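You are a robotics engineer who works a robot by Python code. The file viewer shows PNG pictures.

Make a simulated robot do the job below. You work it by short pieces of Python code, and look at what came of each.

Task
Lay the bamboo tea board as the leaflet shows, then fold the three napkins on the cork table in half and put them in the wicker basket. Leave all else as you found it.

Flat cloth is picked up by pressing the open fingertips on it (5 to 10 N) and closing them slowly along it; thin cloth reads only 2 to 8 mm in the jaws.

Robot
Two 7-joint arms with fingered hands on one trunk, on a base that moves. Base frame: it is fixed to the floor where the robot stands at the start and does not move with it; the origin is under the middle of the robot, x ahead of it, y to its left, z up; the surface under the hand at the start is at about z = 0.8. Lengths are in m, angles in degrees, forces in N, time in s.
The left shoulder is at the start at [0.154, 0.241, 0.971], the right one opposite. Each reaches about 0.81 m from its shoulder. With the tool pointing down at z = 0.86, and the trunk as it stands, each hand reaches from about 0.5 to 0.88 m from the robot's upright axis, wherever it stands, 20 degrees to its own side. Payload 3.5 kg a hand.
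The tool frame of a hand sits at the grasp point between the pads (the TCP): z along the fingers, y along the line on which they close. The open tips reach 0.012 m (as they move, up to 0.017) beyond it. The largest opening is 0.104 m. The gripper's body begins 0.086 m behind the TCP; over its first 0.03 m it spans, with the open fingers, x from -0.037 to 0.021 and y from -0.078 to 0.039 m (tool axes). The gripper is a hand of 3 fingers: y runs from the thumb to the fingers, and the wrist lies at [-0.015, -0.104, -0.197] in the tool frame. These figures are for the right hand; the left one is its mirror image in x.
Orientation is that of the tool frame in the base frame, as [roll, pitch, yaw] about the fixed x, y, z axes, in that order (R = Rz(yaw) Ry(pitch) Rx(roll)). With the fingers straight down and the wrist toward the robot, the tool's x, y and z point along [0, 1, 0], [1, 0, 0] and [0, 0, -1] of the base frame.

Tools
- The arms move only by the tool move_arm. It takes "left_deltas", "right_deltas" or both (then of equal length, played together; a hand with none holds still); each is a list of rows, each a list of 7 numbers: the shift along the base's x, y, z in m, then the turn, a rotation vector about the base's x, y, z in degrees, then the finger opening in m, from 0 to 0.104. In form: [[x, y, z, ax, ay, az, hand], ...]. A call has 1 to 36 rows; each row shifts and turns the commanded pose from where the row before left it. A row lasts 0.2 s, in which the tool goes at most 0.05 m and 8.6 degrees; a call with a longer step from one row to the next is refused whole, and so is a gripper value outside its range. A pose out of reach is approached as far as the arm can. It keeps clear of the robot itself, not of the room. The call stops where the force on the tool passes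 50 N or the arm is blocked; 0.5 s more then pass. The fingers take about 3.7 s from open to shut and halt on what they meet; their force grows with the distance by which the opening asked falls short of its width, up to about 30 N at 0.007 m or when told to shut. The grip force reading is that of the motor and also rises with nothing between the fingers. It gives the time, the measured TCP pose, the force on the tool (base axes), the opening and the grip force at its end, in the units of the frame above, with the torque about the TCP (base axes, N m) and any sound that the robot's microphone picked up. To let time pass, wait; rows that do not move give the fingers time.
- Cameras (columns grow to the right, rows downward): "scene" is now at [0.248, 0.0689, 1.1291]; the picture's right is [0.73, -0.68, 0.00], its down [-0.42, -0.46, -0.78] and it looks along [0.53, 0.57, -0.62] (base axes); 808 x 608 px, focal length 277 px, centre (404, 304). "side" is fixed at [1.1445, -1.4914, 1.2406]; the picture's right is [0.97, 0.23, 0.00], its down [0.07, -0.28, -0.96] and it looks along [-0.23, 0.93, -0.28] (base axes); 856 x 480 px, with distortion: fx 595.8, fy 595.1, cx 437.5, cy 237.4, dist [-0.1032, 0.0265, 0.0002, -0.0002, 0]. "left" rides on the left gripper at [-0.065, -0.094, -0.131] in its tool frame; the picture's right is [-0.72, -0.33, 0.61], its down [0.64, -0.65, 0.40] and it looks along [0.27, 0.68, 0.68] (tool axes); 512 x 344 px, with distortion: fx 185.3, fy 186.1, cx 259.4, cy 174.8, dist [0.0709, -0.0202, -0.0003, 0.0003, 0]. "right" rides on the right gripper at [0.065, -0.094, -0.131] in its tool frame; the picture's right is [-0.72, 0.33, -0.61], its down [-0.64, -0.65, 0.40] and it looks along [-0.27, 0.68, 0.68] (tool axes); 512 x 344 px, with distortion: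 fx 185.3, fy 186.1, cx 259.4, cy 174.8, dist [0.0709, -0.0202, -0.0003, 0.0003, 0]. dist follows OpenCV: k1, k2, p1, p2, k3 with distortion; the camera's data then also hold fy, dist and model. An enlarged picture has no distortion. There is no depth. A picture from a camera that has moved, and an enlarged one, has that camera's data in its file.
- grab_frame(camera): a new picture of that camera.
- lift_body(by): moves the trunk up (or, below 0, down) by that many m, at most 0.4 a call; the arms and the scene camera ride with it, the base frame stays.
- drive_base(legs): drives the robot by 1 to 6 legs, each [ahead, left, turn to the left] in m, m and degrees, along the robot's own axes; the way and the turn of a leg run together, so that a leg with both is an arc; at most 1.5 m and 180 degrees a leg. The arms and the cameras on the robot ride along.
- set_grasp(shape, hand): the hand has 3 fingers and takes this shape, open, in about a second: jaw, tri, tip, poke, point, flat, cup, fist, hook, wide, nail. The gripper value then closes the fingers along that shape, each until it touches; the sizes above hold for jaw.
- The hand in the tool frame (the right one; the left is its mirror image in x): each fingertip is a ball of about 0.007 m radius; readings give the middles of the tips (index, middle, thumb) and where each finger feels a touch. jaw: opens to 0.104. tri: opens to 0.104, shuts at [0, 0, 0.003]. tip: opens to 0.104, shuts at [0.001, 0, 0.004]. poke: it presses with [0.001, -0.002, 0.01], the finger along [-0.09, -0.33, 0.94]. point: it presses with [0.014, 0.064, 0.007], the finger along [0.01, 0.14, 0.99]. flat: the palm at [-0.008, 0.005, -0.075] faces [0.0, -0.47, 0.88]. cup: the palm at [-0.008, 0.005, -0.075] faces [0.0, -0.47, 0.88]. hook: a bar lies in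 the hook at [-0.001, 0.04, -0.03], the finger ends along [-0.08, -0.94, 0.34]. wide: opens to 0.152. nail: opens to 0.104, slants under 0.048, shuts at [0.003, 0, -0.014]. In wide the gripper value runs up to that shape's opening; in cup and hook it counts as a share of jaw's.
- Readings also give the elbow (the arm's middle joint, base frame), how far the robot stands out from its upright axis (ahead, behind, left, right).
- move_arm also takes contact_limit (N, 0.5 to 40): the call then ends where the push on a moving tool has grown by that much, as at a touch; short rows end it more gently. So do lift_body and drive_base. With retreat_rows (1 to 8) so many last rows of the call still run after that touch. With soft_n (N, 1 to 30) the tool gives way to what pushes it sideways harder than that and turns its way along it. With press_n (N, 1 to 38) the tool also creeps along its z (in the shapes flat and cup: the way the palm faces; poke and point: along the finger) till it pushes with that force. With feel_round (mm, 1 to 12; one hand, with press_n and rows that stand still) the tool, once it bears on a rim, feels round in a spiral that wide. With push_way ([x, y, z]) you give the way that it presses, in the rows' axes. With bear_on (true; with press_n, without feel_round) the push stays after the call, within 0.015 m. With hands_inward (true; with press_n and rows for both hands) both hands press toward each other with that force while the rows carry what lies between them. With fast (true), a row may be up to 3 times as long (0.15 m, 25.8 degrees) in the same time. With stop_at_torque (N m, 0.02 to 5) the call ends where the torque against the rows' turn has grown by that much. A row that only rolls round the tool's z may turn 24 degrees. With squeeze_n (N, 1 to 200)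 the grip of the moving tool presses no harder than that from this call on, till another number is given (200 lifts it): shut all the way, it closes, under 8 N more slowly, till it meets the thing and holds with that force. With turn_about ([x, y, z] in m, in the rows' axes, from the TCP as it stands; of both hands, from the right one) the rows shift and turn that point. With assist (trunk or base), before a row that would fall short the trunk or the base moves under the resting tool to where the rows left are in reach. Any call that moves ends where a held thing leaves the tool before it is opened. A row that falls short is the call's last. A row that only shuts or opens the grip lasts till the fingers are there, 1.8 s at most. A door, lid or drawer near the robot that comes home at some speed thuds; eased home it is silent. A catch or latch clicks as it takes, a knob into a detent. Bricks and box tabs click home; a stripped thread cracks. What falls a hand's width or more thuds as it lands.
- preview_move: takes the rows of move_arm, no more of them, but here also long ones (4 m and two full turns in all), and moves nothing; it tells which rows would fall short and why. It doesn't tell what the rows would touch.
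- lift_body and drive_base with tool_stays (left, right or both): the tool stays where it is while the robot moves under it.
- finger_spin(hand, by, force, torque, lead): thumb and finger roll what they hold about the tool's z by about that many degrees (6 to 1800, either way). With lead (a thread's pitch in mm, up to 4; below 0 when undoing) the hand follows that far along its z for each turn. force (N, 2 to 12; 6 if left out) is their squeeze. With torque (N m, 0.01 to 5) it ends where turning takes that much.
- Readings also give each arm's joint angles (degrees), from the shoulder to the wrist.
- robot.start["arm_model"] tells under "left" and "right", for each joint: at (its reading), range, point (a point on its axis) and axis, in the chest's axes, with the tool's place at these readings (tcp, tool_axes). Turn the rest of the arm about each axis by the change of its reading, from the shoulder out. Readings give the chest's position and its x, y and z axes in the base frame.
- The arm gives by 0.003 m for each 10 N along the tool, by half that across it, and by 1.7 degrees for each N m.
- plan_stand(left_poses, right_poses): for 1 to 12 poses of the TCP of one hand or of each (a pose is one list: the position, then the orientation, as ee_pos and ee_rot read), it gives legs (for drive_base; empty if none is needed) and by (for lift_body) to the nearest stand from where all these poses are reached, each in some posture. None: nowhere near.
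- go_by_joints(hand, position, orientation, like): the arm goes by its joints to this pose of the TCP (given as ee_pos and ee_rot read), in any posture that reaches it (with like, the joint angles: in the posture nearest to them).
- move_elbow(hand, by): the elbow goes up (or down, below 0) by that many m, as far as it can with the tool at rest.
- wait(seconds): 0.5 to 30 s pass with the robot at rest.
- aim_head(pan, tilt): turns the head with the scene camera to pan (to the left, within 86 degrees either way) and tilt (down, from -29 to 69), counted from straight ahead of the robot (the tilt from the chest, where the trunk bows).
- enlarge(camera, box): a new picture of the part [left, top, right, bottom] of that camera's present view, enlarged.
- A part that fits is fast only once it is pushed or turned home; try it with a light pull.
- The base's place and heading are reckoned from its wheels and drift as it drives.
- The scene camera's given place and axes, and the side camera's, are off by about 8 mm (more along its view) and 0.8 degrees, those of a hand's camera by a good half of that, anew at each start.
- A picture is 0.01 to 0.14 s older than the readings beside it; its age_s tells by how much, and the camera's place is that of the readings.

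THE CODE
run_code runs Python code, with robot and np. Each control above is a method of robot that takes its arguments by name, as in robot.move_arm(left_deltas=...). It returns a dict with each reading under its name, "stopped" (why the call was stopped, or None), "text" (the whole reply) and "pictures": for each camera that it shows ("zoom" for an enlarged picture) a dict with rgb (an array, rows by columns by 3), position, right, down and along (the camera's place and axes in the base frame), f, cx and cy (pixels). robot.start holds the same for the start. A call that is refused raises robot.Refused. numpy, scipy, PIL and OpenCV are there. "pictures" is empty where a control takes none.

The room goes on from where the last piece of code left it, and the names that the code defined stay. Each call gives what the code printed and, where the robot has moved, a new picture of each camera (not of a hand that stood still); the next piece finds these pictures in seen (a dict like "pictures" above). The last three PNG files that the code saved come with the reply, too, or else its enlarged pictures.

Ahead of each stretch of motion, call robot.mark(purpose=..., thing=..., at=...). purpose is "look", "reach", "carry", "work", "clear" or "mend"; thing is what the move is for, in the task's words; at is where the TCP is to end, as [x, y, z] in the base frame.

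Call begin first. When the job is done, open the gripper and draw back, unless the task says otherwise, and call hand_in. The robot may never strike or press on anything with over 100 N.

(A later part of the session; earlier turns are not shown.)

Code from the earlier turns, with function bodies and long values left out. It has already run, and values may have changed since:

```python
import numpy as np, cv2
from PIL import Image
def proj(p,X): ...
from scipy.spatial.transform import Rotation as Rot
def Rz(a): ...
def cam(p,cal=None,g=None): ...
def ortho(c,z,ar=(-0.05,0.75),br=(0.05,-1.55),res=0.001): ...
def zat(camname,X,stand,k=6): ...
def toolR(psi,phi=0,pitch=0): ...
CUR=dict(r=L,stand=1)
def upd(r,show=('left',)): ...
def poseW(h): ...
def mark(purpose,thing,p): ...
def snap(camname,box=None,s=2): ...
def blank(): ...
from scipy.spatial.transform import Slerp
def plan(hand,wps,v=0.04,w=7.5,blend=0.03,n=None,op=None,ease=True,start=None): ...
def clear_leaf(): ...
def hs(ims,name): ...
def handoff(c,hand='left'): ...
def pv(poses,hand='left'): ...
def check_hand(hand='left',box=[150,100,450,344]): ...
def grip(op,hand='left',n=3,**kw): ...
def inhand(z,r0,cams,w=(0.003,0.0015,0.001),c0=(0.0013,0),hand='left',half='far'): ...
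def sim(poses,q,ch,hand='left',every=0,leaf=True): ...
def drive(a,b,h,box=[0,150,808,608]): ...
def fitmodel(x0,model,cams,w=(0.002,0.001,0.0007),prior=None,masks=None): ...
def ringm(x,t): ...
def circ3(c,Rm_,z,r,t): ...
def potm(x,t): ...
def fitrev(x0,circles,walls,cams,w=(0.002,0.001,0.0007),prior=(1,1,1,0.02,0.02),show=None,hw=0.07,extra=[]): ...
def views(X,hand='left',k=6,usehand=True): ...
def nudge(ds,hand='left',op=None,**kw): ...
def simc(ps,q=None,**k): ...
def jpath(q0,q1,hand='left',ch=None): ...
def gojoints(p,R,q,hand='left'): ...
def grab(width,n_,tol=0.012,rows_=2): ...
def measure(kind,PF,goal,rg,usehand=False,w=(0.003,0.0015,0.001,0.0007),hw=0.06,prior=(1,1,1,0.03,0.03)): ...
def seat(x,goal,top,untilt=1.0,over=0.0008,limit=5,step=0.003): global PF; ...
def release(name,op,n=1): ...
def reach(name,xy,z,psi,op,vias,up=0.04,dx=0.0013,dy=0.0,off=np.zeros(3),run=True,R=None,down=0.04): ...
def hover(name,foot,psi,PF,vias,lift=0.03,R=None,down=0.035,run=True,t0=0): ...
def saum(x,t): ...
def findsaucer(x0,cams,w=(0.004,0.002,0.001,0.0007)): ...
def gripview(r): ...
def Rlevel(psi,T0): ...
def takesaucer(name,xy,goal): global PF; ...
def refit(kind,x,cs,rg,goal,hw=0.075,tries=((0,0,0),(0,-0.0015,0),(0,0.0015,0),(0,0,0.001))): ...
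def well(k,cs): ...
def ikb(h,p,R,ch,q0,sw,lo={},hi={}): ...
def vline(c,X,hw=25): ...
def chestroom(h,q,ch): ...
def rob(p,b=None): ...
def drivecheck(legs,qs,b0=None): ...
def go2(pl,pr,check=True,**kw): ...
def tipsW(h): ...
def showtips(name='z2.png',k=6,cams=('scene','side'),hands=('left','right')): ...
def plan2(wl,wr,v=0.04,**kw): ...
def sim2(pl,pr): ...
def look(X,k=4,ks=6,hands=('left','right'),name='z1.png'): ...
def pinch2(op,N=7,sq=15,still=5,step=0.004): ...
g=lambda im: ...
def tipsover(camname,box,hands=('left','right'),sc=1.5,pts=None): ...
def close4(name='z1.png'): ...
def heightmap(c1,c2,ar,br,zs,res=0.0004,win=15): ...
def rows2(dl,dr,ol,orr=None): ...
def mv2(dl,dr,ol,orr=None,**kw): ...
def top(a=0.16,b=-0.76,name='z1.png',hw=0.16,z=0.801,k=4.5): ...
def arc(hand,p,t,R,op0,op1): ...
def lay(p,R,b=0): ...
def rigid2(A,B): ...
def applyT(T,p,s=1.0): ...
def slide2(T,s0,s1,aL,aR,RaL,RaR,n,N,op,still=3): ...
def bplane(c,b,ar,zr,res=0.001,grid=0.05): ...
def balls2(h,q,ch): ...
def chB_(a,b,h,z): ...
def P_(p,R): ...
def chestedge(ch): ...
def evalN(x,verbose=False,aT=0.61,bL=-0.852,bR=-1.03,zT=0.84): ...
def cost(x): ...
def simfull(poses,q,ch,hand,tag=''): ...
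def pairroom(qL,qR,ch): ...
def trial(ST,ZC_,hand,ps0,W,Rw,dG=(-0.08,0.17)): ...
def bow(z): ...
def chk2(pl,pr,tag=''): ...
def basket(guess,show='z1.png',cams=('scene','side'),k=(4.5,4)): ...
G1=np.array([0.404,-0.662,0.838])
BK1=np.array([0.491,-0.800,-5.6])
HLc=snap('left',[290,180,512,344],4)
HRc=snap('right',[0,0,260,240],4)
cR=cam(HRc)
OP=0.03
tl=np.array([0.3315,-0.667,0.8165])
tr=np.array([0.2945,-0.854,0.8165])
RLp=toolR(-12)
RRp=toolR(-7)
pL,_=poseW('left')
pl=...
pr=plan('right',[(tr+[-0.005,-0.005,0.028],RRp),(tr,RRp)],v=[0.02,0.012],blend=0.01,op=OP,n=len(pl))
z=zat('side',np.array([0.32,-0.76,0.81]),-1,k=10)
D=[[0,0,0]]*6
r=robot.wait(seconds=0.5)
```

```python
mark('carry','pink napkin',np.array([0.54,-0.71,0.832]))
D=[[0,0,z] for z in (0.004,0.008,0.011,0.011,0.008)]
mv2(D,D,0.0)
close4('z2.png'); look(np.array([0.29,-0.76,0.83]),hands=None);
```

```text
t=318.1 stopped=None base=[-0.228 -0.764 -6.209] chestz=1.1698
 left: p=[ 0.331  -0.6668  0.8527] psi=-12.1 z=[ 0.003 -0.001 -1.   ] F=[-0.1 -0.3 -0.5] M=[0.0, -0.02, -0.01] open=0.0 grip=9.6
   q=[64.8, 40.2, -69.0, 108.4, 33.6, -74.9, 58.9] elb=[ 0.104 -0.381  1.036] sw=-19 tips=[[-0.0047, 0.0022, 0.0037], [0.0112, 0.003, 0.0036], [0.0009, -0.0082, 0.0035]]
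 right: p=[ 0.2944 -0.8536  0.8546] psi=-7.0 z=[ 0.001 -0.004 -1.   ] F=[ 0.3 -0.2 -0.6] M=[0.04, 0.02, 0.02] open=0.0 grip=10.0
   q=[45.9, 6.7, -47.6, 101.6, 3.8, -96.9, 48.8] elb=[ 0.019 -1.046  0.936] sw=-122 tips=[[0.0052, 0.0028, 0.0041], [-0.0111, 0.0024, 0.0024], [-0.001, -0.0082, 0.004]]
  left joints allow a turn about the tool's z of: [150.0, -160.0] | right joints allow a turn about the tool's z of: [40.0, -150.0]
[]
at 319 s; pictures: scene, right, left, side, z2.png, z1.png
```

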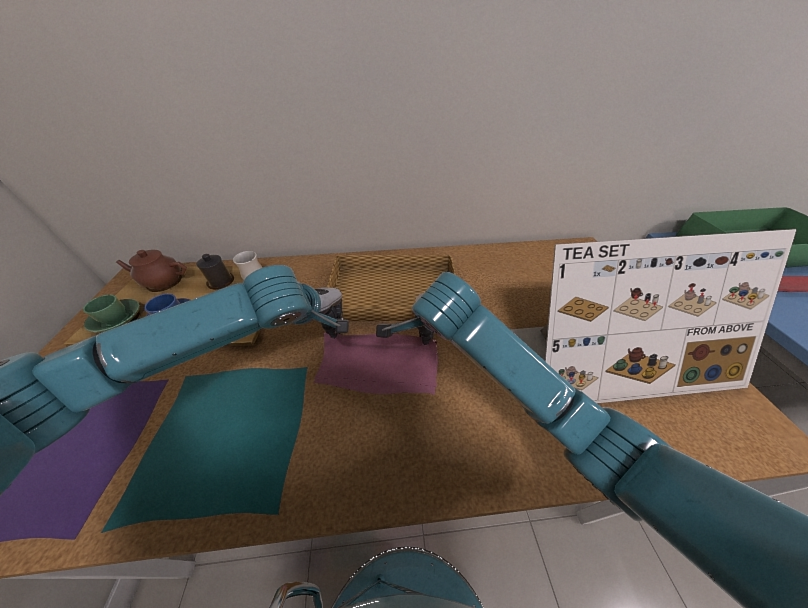

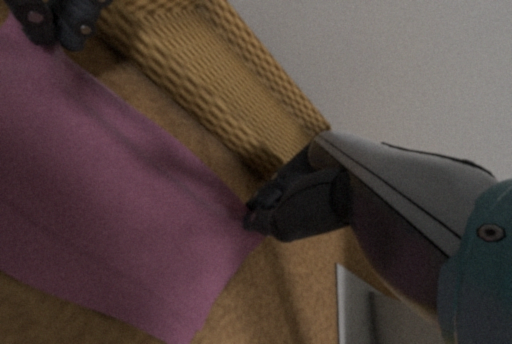

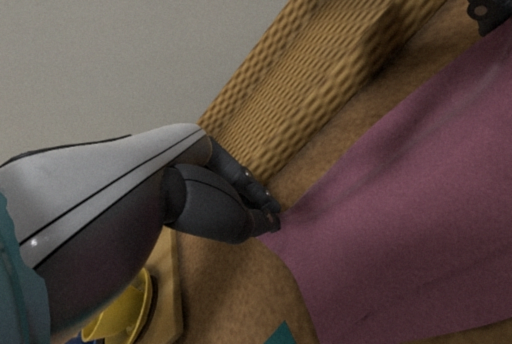

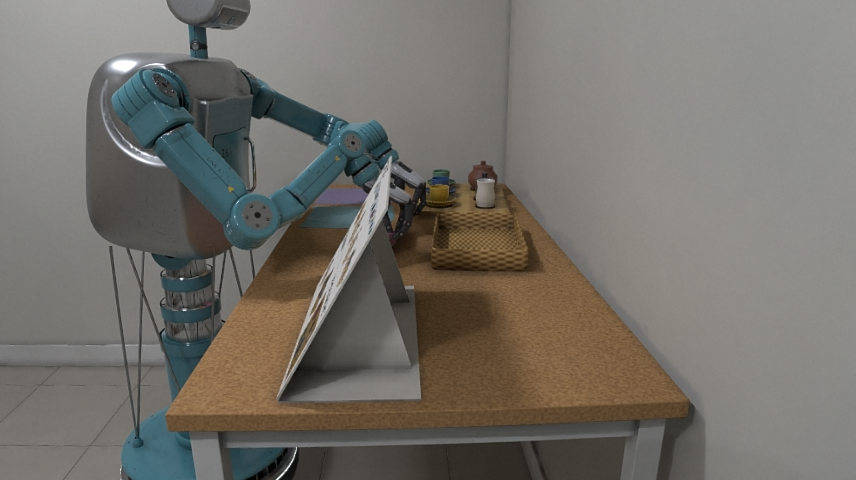

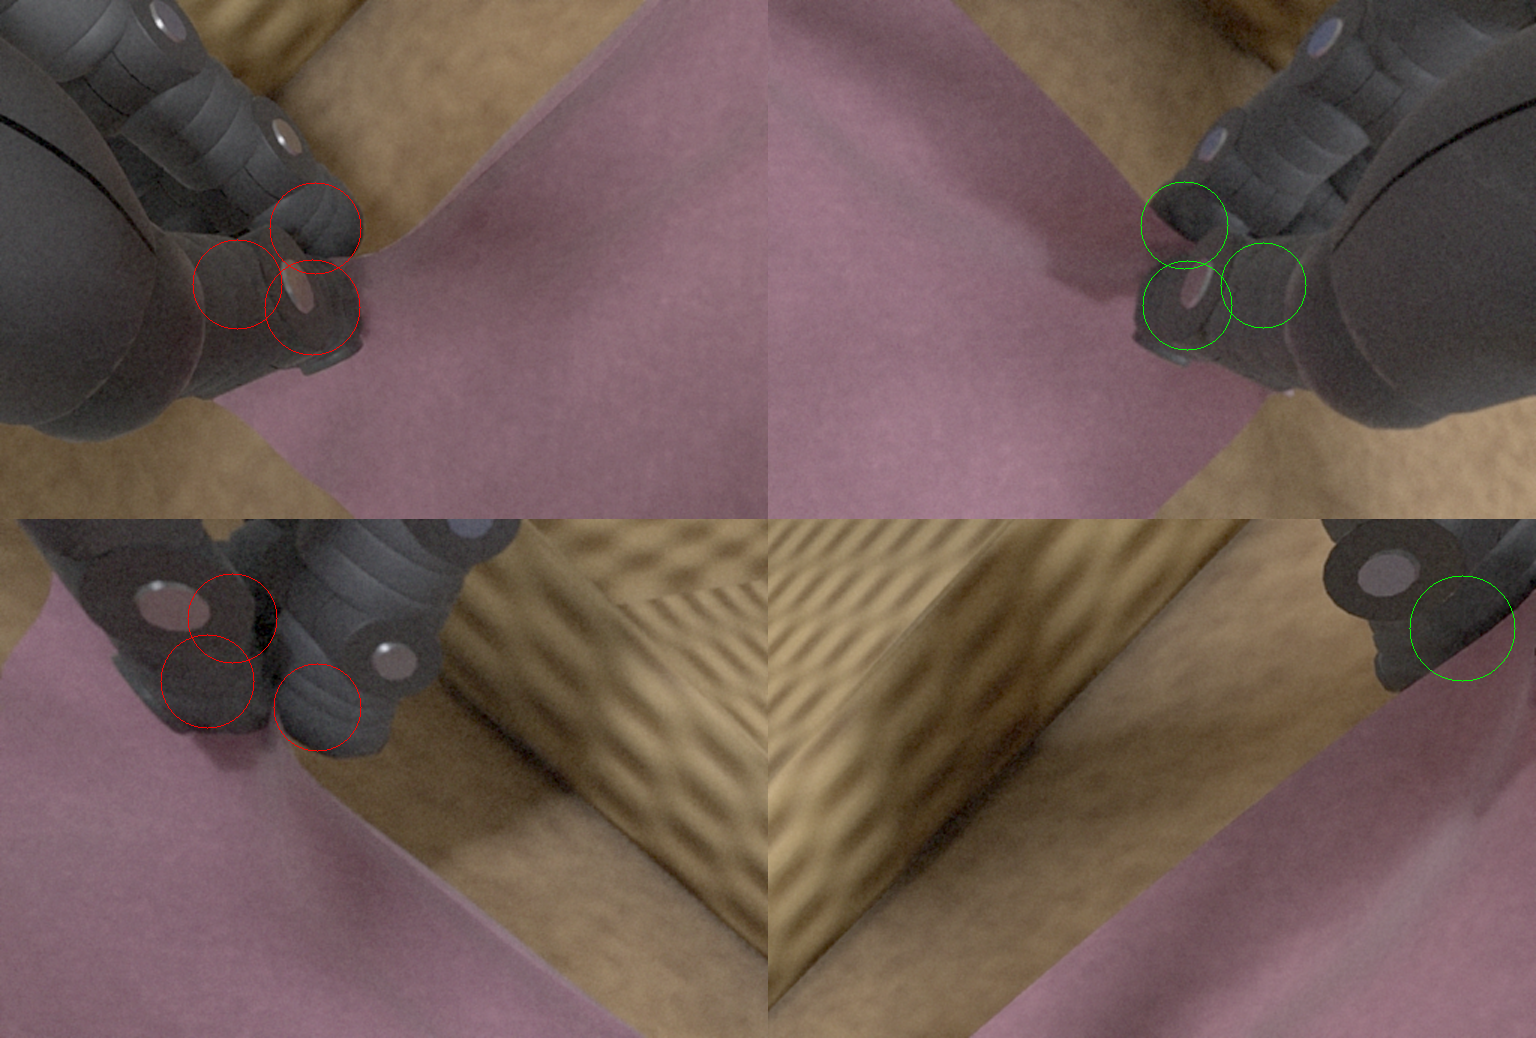

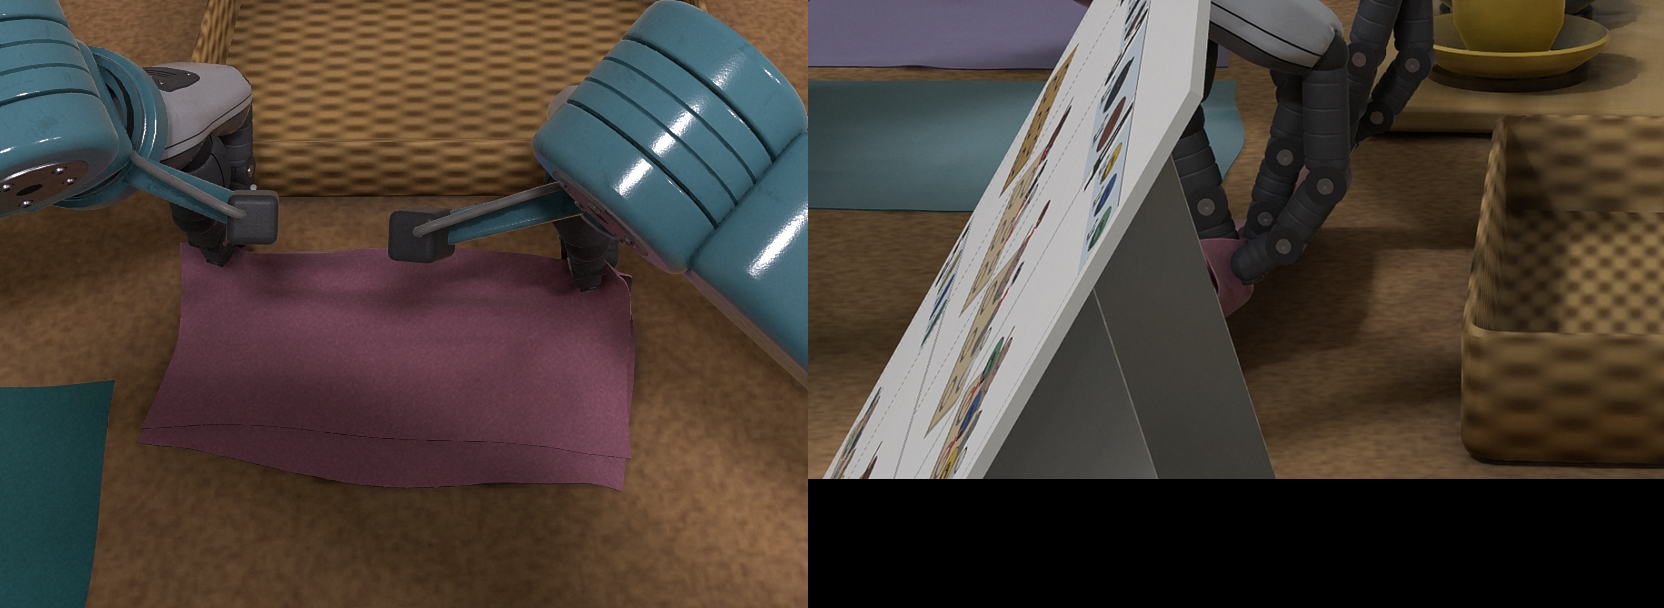

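```python
def inB(u,v,z,B=None):
    B=BK1 if B is None else B; return np.r_[B[:2]+Rz(np.radians(B[2]))[:2,:2]@[u,v],z]
pL,RL0=poseW('left'); pR,RR0=poseW('right'); sp=np.linalg.norm((pL-pR)[:2])/2; print(sp)
def carryw(p,s,R0,psi):
    Rm_=toolR(psi,0,22); Rh=Slerp([0,1],Rot.from_matrix([R0,Rm_]))(0.7).as_matrix()
    return [(p+[-0.005,0,0.085],Rh),(inB(-0.135,s*sp,0.992),Rm_),(inB(-0.082,s*sp,0.99),Rm_),(inB(-0.076,s*sp,0.955),Rm_)]
pl,pr=plan2(carryw(pL,1,RL0,-9),carryw(pR,-1,RR0,-3),v=[0.018,0.018,0.016,0.012],blend=0.012,op=0.0,w=5)
chk2(pl,pr); print(np.round([np.linalg.norm(a[0]-b[0]) for a,b in zip(pl,pr)],3))
go2(pl,pr); look(inB(-0.07,0,0.89),hands=None,k=3.5,ks=4);
```

```text
0.09515646325920278
 left q [ 71.  34. -66. 103.  18. -71.  63.] sw -22 err 0.0 leaf 0.289 chest 0.083 max b -0.301 elb z 1.036 q4 [103. 124.] q6 83
 right q [ 56.  10. -45.  96.   1. -78.  44.] sw -128 err 0.0 leaf 0.09 chest 0.016 max b -0.755 elb z 0.937 q4 [ 96. 117.] q6 100
  rows 18 between the arms 0.025
[0.19  0.19  0.19  0.19  0.19  0.191 0.191 0.19  0.19  0.189 0.19  0.19
 0.19  0.19  0.19  0.19  0.19  0.19 ]
t=326.6 stopped=None base=[-0.228 -0.764 -6.209] chestz=1.1694
 left: p=[ 0.4253 -0.6978  0.9543] psi=-9.3 z=[ 0.368 -0.059 -0.928] F=[-1.  -0.3  0.1] M=[0.0, -0.05, 0.08] open=0.0 grip=9.8
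   q=[71.5, 34.0, -66.4, 102.5, 18.3, -70.4, 62.5] elb=[ 0.131 -0.411  1.054] sw=-22 tips=[[-0.0047, 0.0022, 0.0037], [0.0112, 0.003, 0.0036], [0.0027, -0.0091, 0.0037]]
 right: p=[ 0.4065 -0.8874  0.9546] psi=-3.0 z=[ 0.372 -0.021 -0.928] F=[-0.4  0.8 -0.3] M=[-0.05, -0.04, -0.09] open=0.0 grip=9.5
   q=[58.4, 12.2, -47.9, 95.8, 2.6, -78.4, 46.9] elb=[ 0.058 -1.078  0.985] sw=-132 tips=[[0.0052, 0.0028, 0.0041], [-0.0111, 0.0024, 0.0024], [-0.001, -0.0082, 0.004]]
  left joints allow a turn about the tool's z of: [140.0, -140.0] | right joints allow a turn about the tool's z of: [110.0, -130.0]
at 327 s; pictures: scene, right, left, side, z1.png
```

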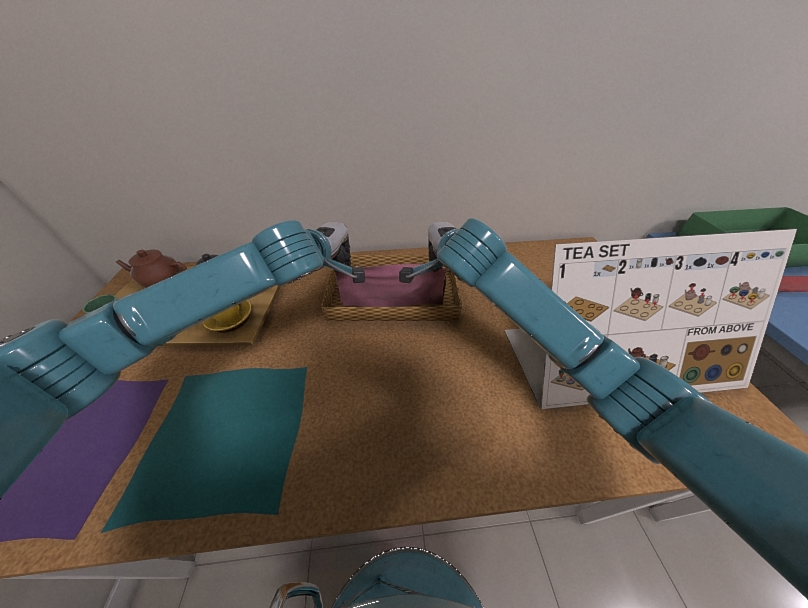

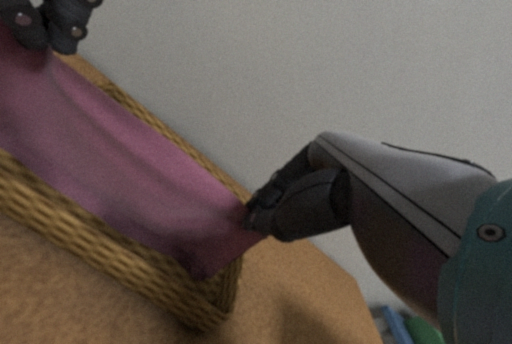

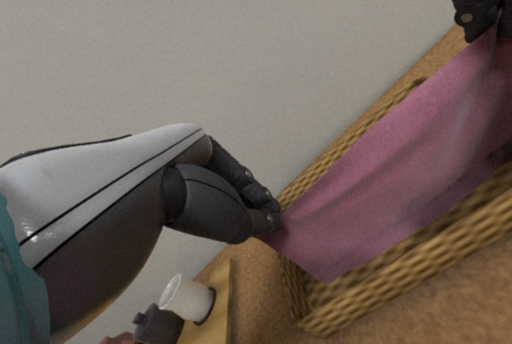

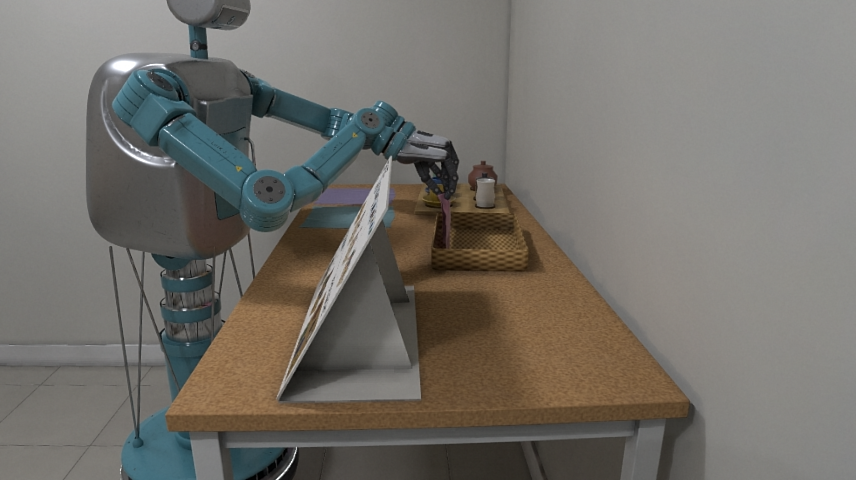

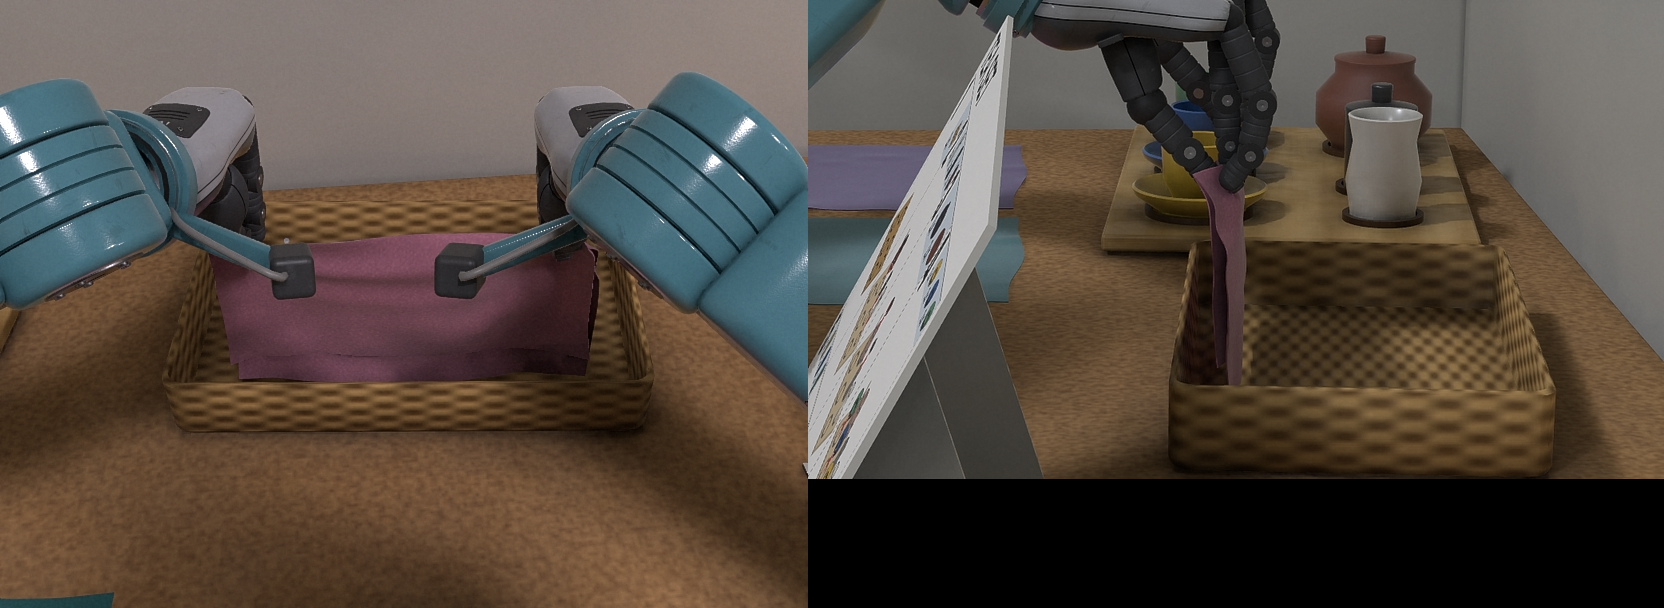

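```python
pL,RL0=poseW('left'); pR,RR0=poseW('right')
def layw(s,R): return [(inB(u,s*sp,z),R) for u,z in ((-0.073,0.935),(-0.066,0.915),(-0.042,0.893),(0.0,0.855),(0.036,0.828))]
pl,pr=plan2(layw(1,RL0),layw(-1,RR0),v=[0.012,0.010,0.012,0.014,0.012],blend=0.006,op=0.0)
chk2(pl,pr); go2(pl,pr)
def seeB(name='z1.png',B=None,z=0.808):
    B=BK1 if B is None else B; X=np.r_[B[:2],0.82]; a=zat('scene',X,CUR['stand'],4.5); b=zat('side',X,-1,5); hs([g(a['rgb']),g(b['rgb'])],name); return cam(a),cam(b)
seeB(); hs([g(robot.enlarge(camera=h,box=[200,60,512,344] if h=='left' else [0,60,312,344])['pictures']['zoom']['rgb']) for h in ('left','right')],'z2.png')
```

```text
left q [ 70.  15. -71.  52.  13. -36.  59.] sw -22 err 0.0 leaf 0.29 chest 0.043 max b -0.35 elb z 1.027 q4 [ 52. 102.] q6 70
 right q [ 66.  -2. -50.  39.  -2. -37.  51.] sw -132 err 0.0 leaf 0.053 chest 0.008 max b -0.793 elb z 0.974 q4 [39. 95.] q6 78
  rows 16 between the arms 0.031
t=333.0 stopped=None base=[-0.228 -0.764 -6.209] chestz=1.1695
 left: p=[ 0.5359 -0.7093  0.8289] psi=-9.3 z=[ 0.368 -0.059 -0.928] F=[-1.6 -0.2  0.7] M=[0.02, -0.04, 0.09] open=0.0 grip=10.0
   q=[69.7, 14.7, -69.6, 51.7, 12.8, -36.6, 58.4] elb=[ 0.146 -0.51   1.028] sw=-23 tips=[[-0.0047, 0.0022, 0.0037], [0.0112, 0.003, 0.0036], [0.0027, -0.0091, 0.0037]]
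 right: p=[ 0.5171 -0.8985  0.828 ] psi=-2.9 z=[ 0.372 -0.023 -0.928] F=[-0.8  0.6  0. ] M=[-0.05, -0.04, -0.08] open=0.0 grip=10.0
   q=[66.5, -1.6, -53.1, 39.1, -1.0, -37.4, 52.2] elb=[ 0.09  -1.007  1.019] sw=-135 tips=[[0.0052, 0.0028, 0.0041], [-0.0111, 0.0024, 0.0024], [-0.001, -0.0082, 0.004]]
  left joints allow a turn about the tool's z of: [20.0, -50.0] | right joints allow a turn about the tool's z of: [20.0, -20.0]
at 334 s; pictures: scene, right, left, side, z1.png, z2.png
```

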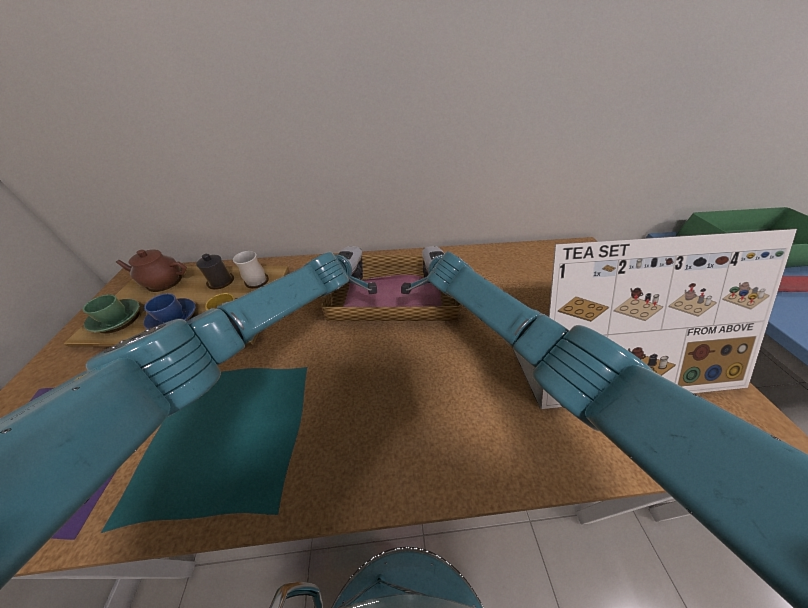

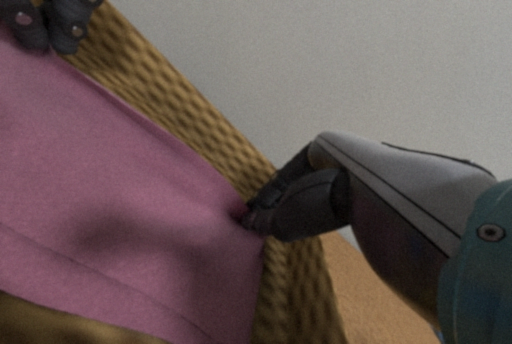

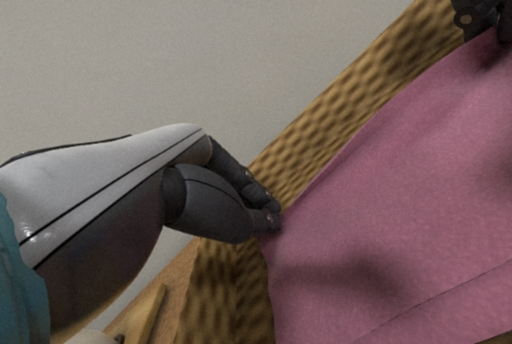

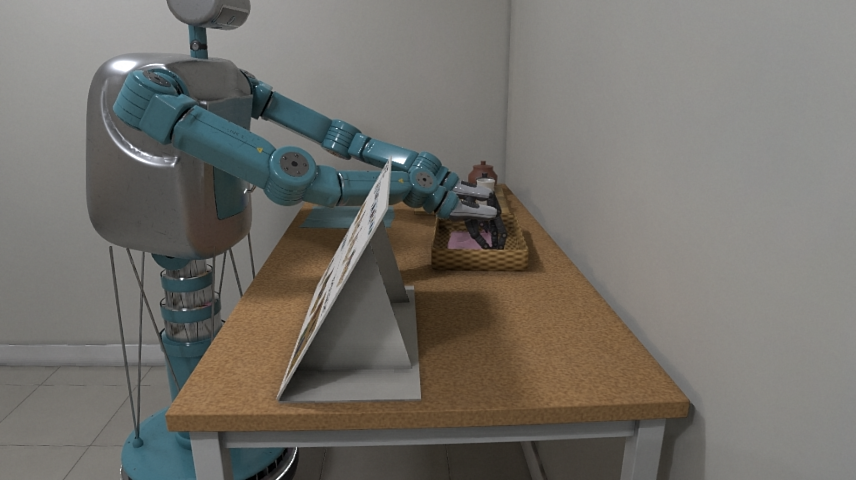

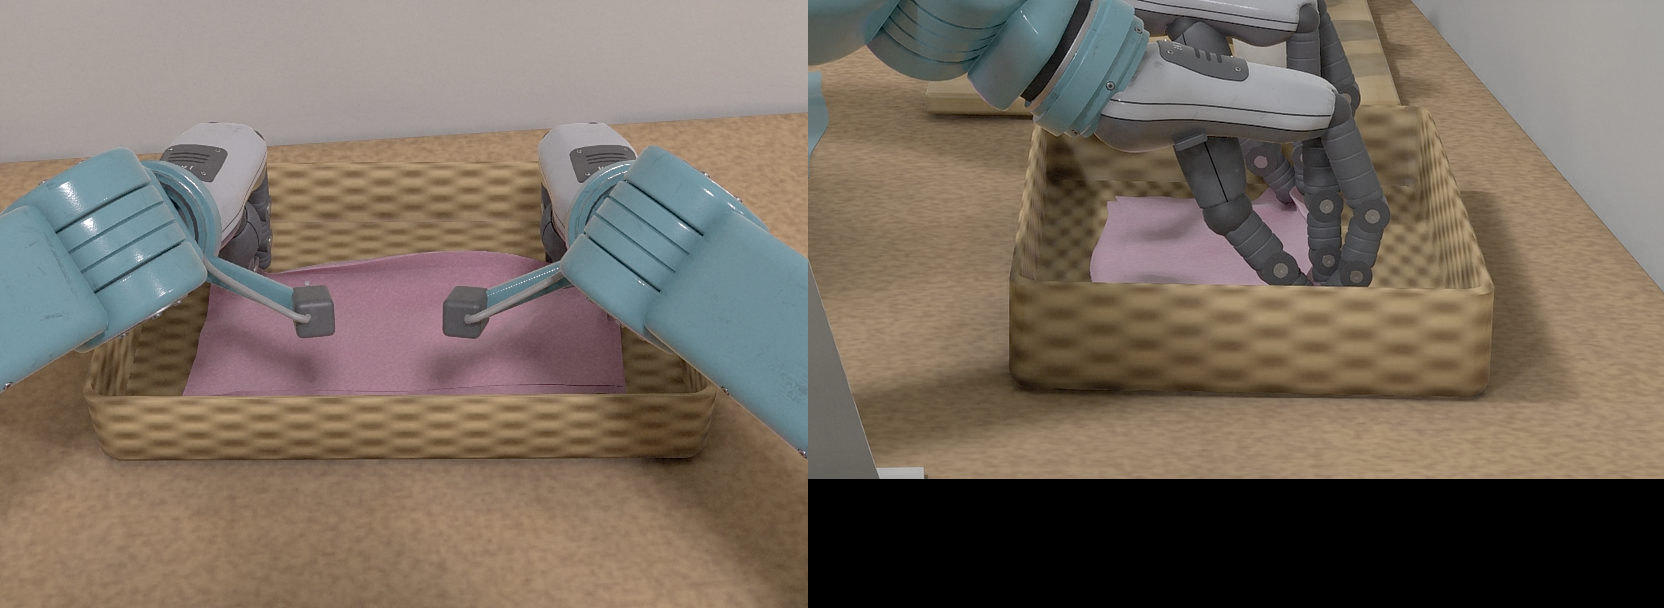

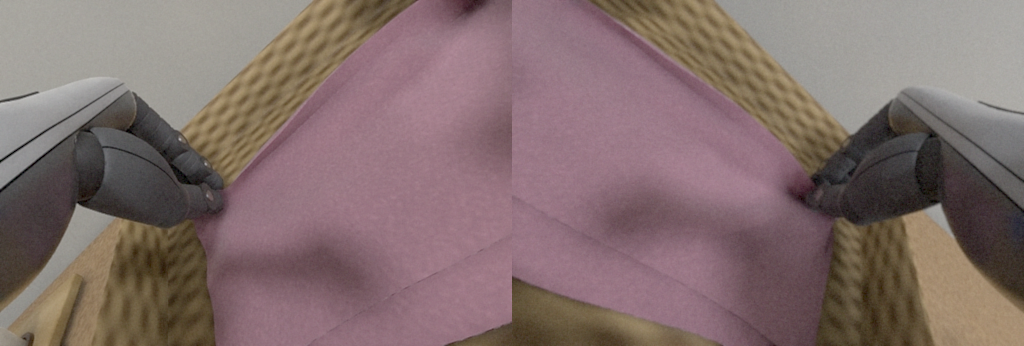

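```python
def orthoB(c,z=0.807,B=None,res=0.0005,hu=0.11,hv=0.17):
    B=BK1 if B is None else B; vv,uu=np.meshgrid(np.arange(hv,-hv,-res),np.arange(hu,-hu,-res)); P=np.stack([uu.ravel(),vv.ravel()],1)@Rz(np.radians(B[2]))[:2,:2].T+B[:2]
    X=np.c_[P,np.full(len(P),z)]; uv=proj(c,X); uv[(X-c['position'])@c['along']<0.02]=-10; uv=(uv-0.5).astype(np.float32).reshape(uu.shape+(2,))
    im=g(cv2.remap(c['rgb'],uv[...,0],uv[...,1],cv2.INTER_LINEAR)).copy()
    for u in np.arange(-0.1,0.101,0.02):
        for v in np.arange(-0.16,0.161,0.02): cv2.circle(im,(int(round((hv-v)/res)),int(round((hu-u)/res))),2,(255,0,0) if abs(u)<1e-6 or abs(v)<1e-6 else (0,0,255),-1)
    return im
def viewB(name='z1.png',z=0.807,B=None,hands=True):
    B=BK1 if B is None else B; X=np.r_[B[:2],0.82]; cs=[cam(zat('scene',X,CUR['stand'],4.5)),cam(zat('side',X,-1,5))]
    if hands: cs+=[cam(snap('left',[200,0,512,344],2)),cam(snap('right',[0,0,312,344],2))]
    ims=[orthoB(c,z,B) for c in cs]; Image.fromarray(np.vstack([np.hstack(ims[i:i+2]) for i in range(0,len(ims),2)])).save(name); return cs
viewB();
```

```text
at 338 s; pictures: z1.png
```

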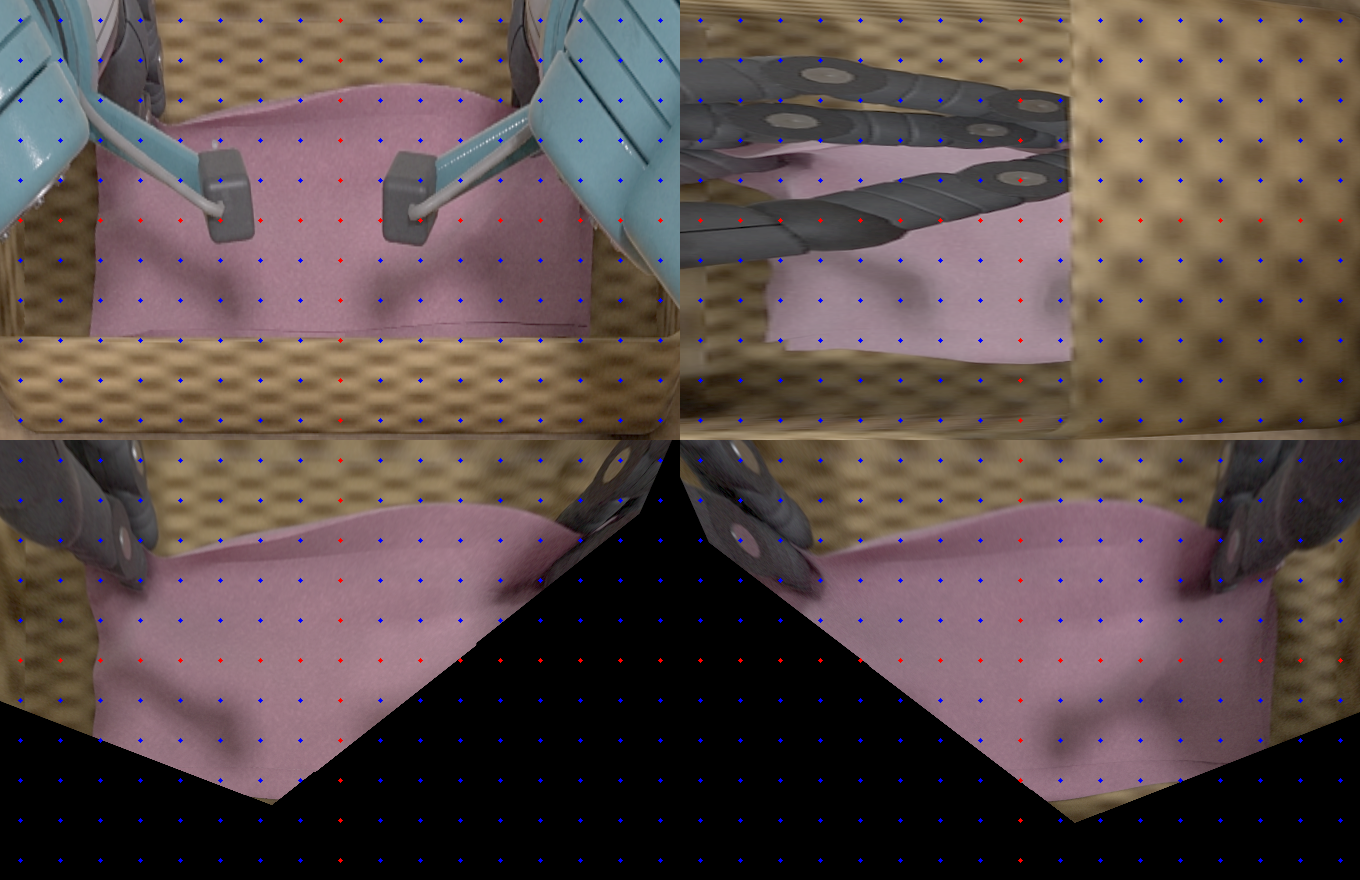

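```python
mark('clear','pink napkin',poseW('left')[0]+[0,0,0.04])
D=[[0,0,0],[0.002,0,0.003],[0.002,0,0.009],[0,0,0.012],[-0.003,0,0.012]]
mv2(D,D,0.04)
viewB(); close4('z2.png')
```

```text
t=340.2 stopped=None base=[-0.228 -0.764 -6.209] chestz=1.17
 left: p=[ 0.5371 -0.7087  0.8646] psi=-9.2 z=[ 0.368 -0.058 -0.928] F=[-0.9 -0.1 -0.4] M=[-0.02, -0.12, 0.06] open=0.0398 grip=0.1
   q=[72.9, 17.4, -70.7, 57.4, 17.1, -41.2, 57.1] elb=[ 0.151 -0.497  1.045] sw=-21 tips=[[-0.0061, 0.0262, 0.004], [0.0111, 0.0267, 0.0045], [-0.0007, -0.029, 0.0033]]
 right: p=[ 0.5182 -0.8984  0.8635] psi=-2.9 z=[ 0.372 -0.023 -0.928] F=[-0.7  1.1 -0.2] M=[-0.07, -0.07, -0.15] open=0.0403 grip=0.1
   q=[69.0, 1.5, -56.3, 46.4, 4.5, -43.6, 51.4] elb=[ 0.095 -1.023  1.029] sw=-139 tips=[[0.0056, 0.0278, 0.0036], [-0.0105, 0.0272, 0.0043], [-0.0005, -0.0273, 0.0031]]
  left joints allow a turn about the tool's z of: [20.0, -50.0] | right joints allow a turn about the tool's z of: [30.0, -30.0]
[]
at 340 s; pictures: scene, right, left, side, z1.png, z2.png
```

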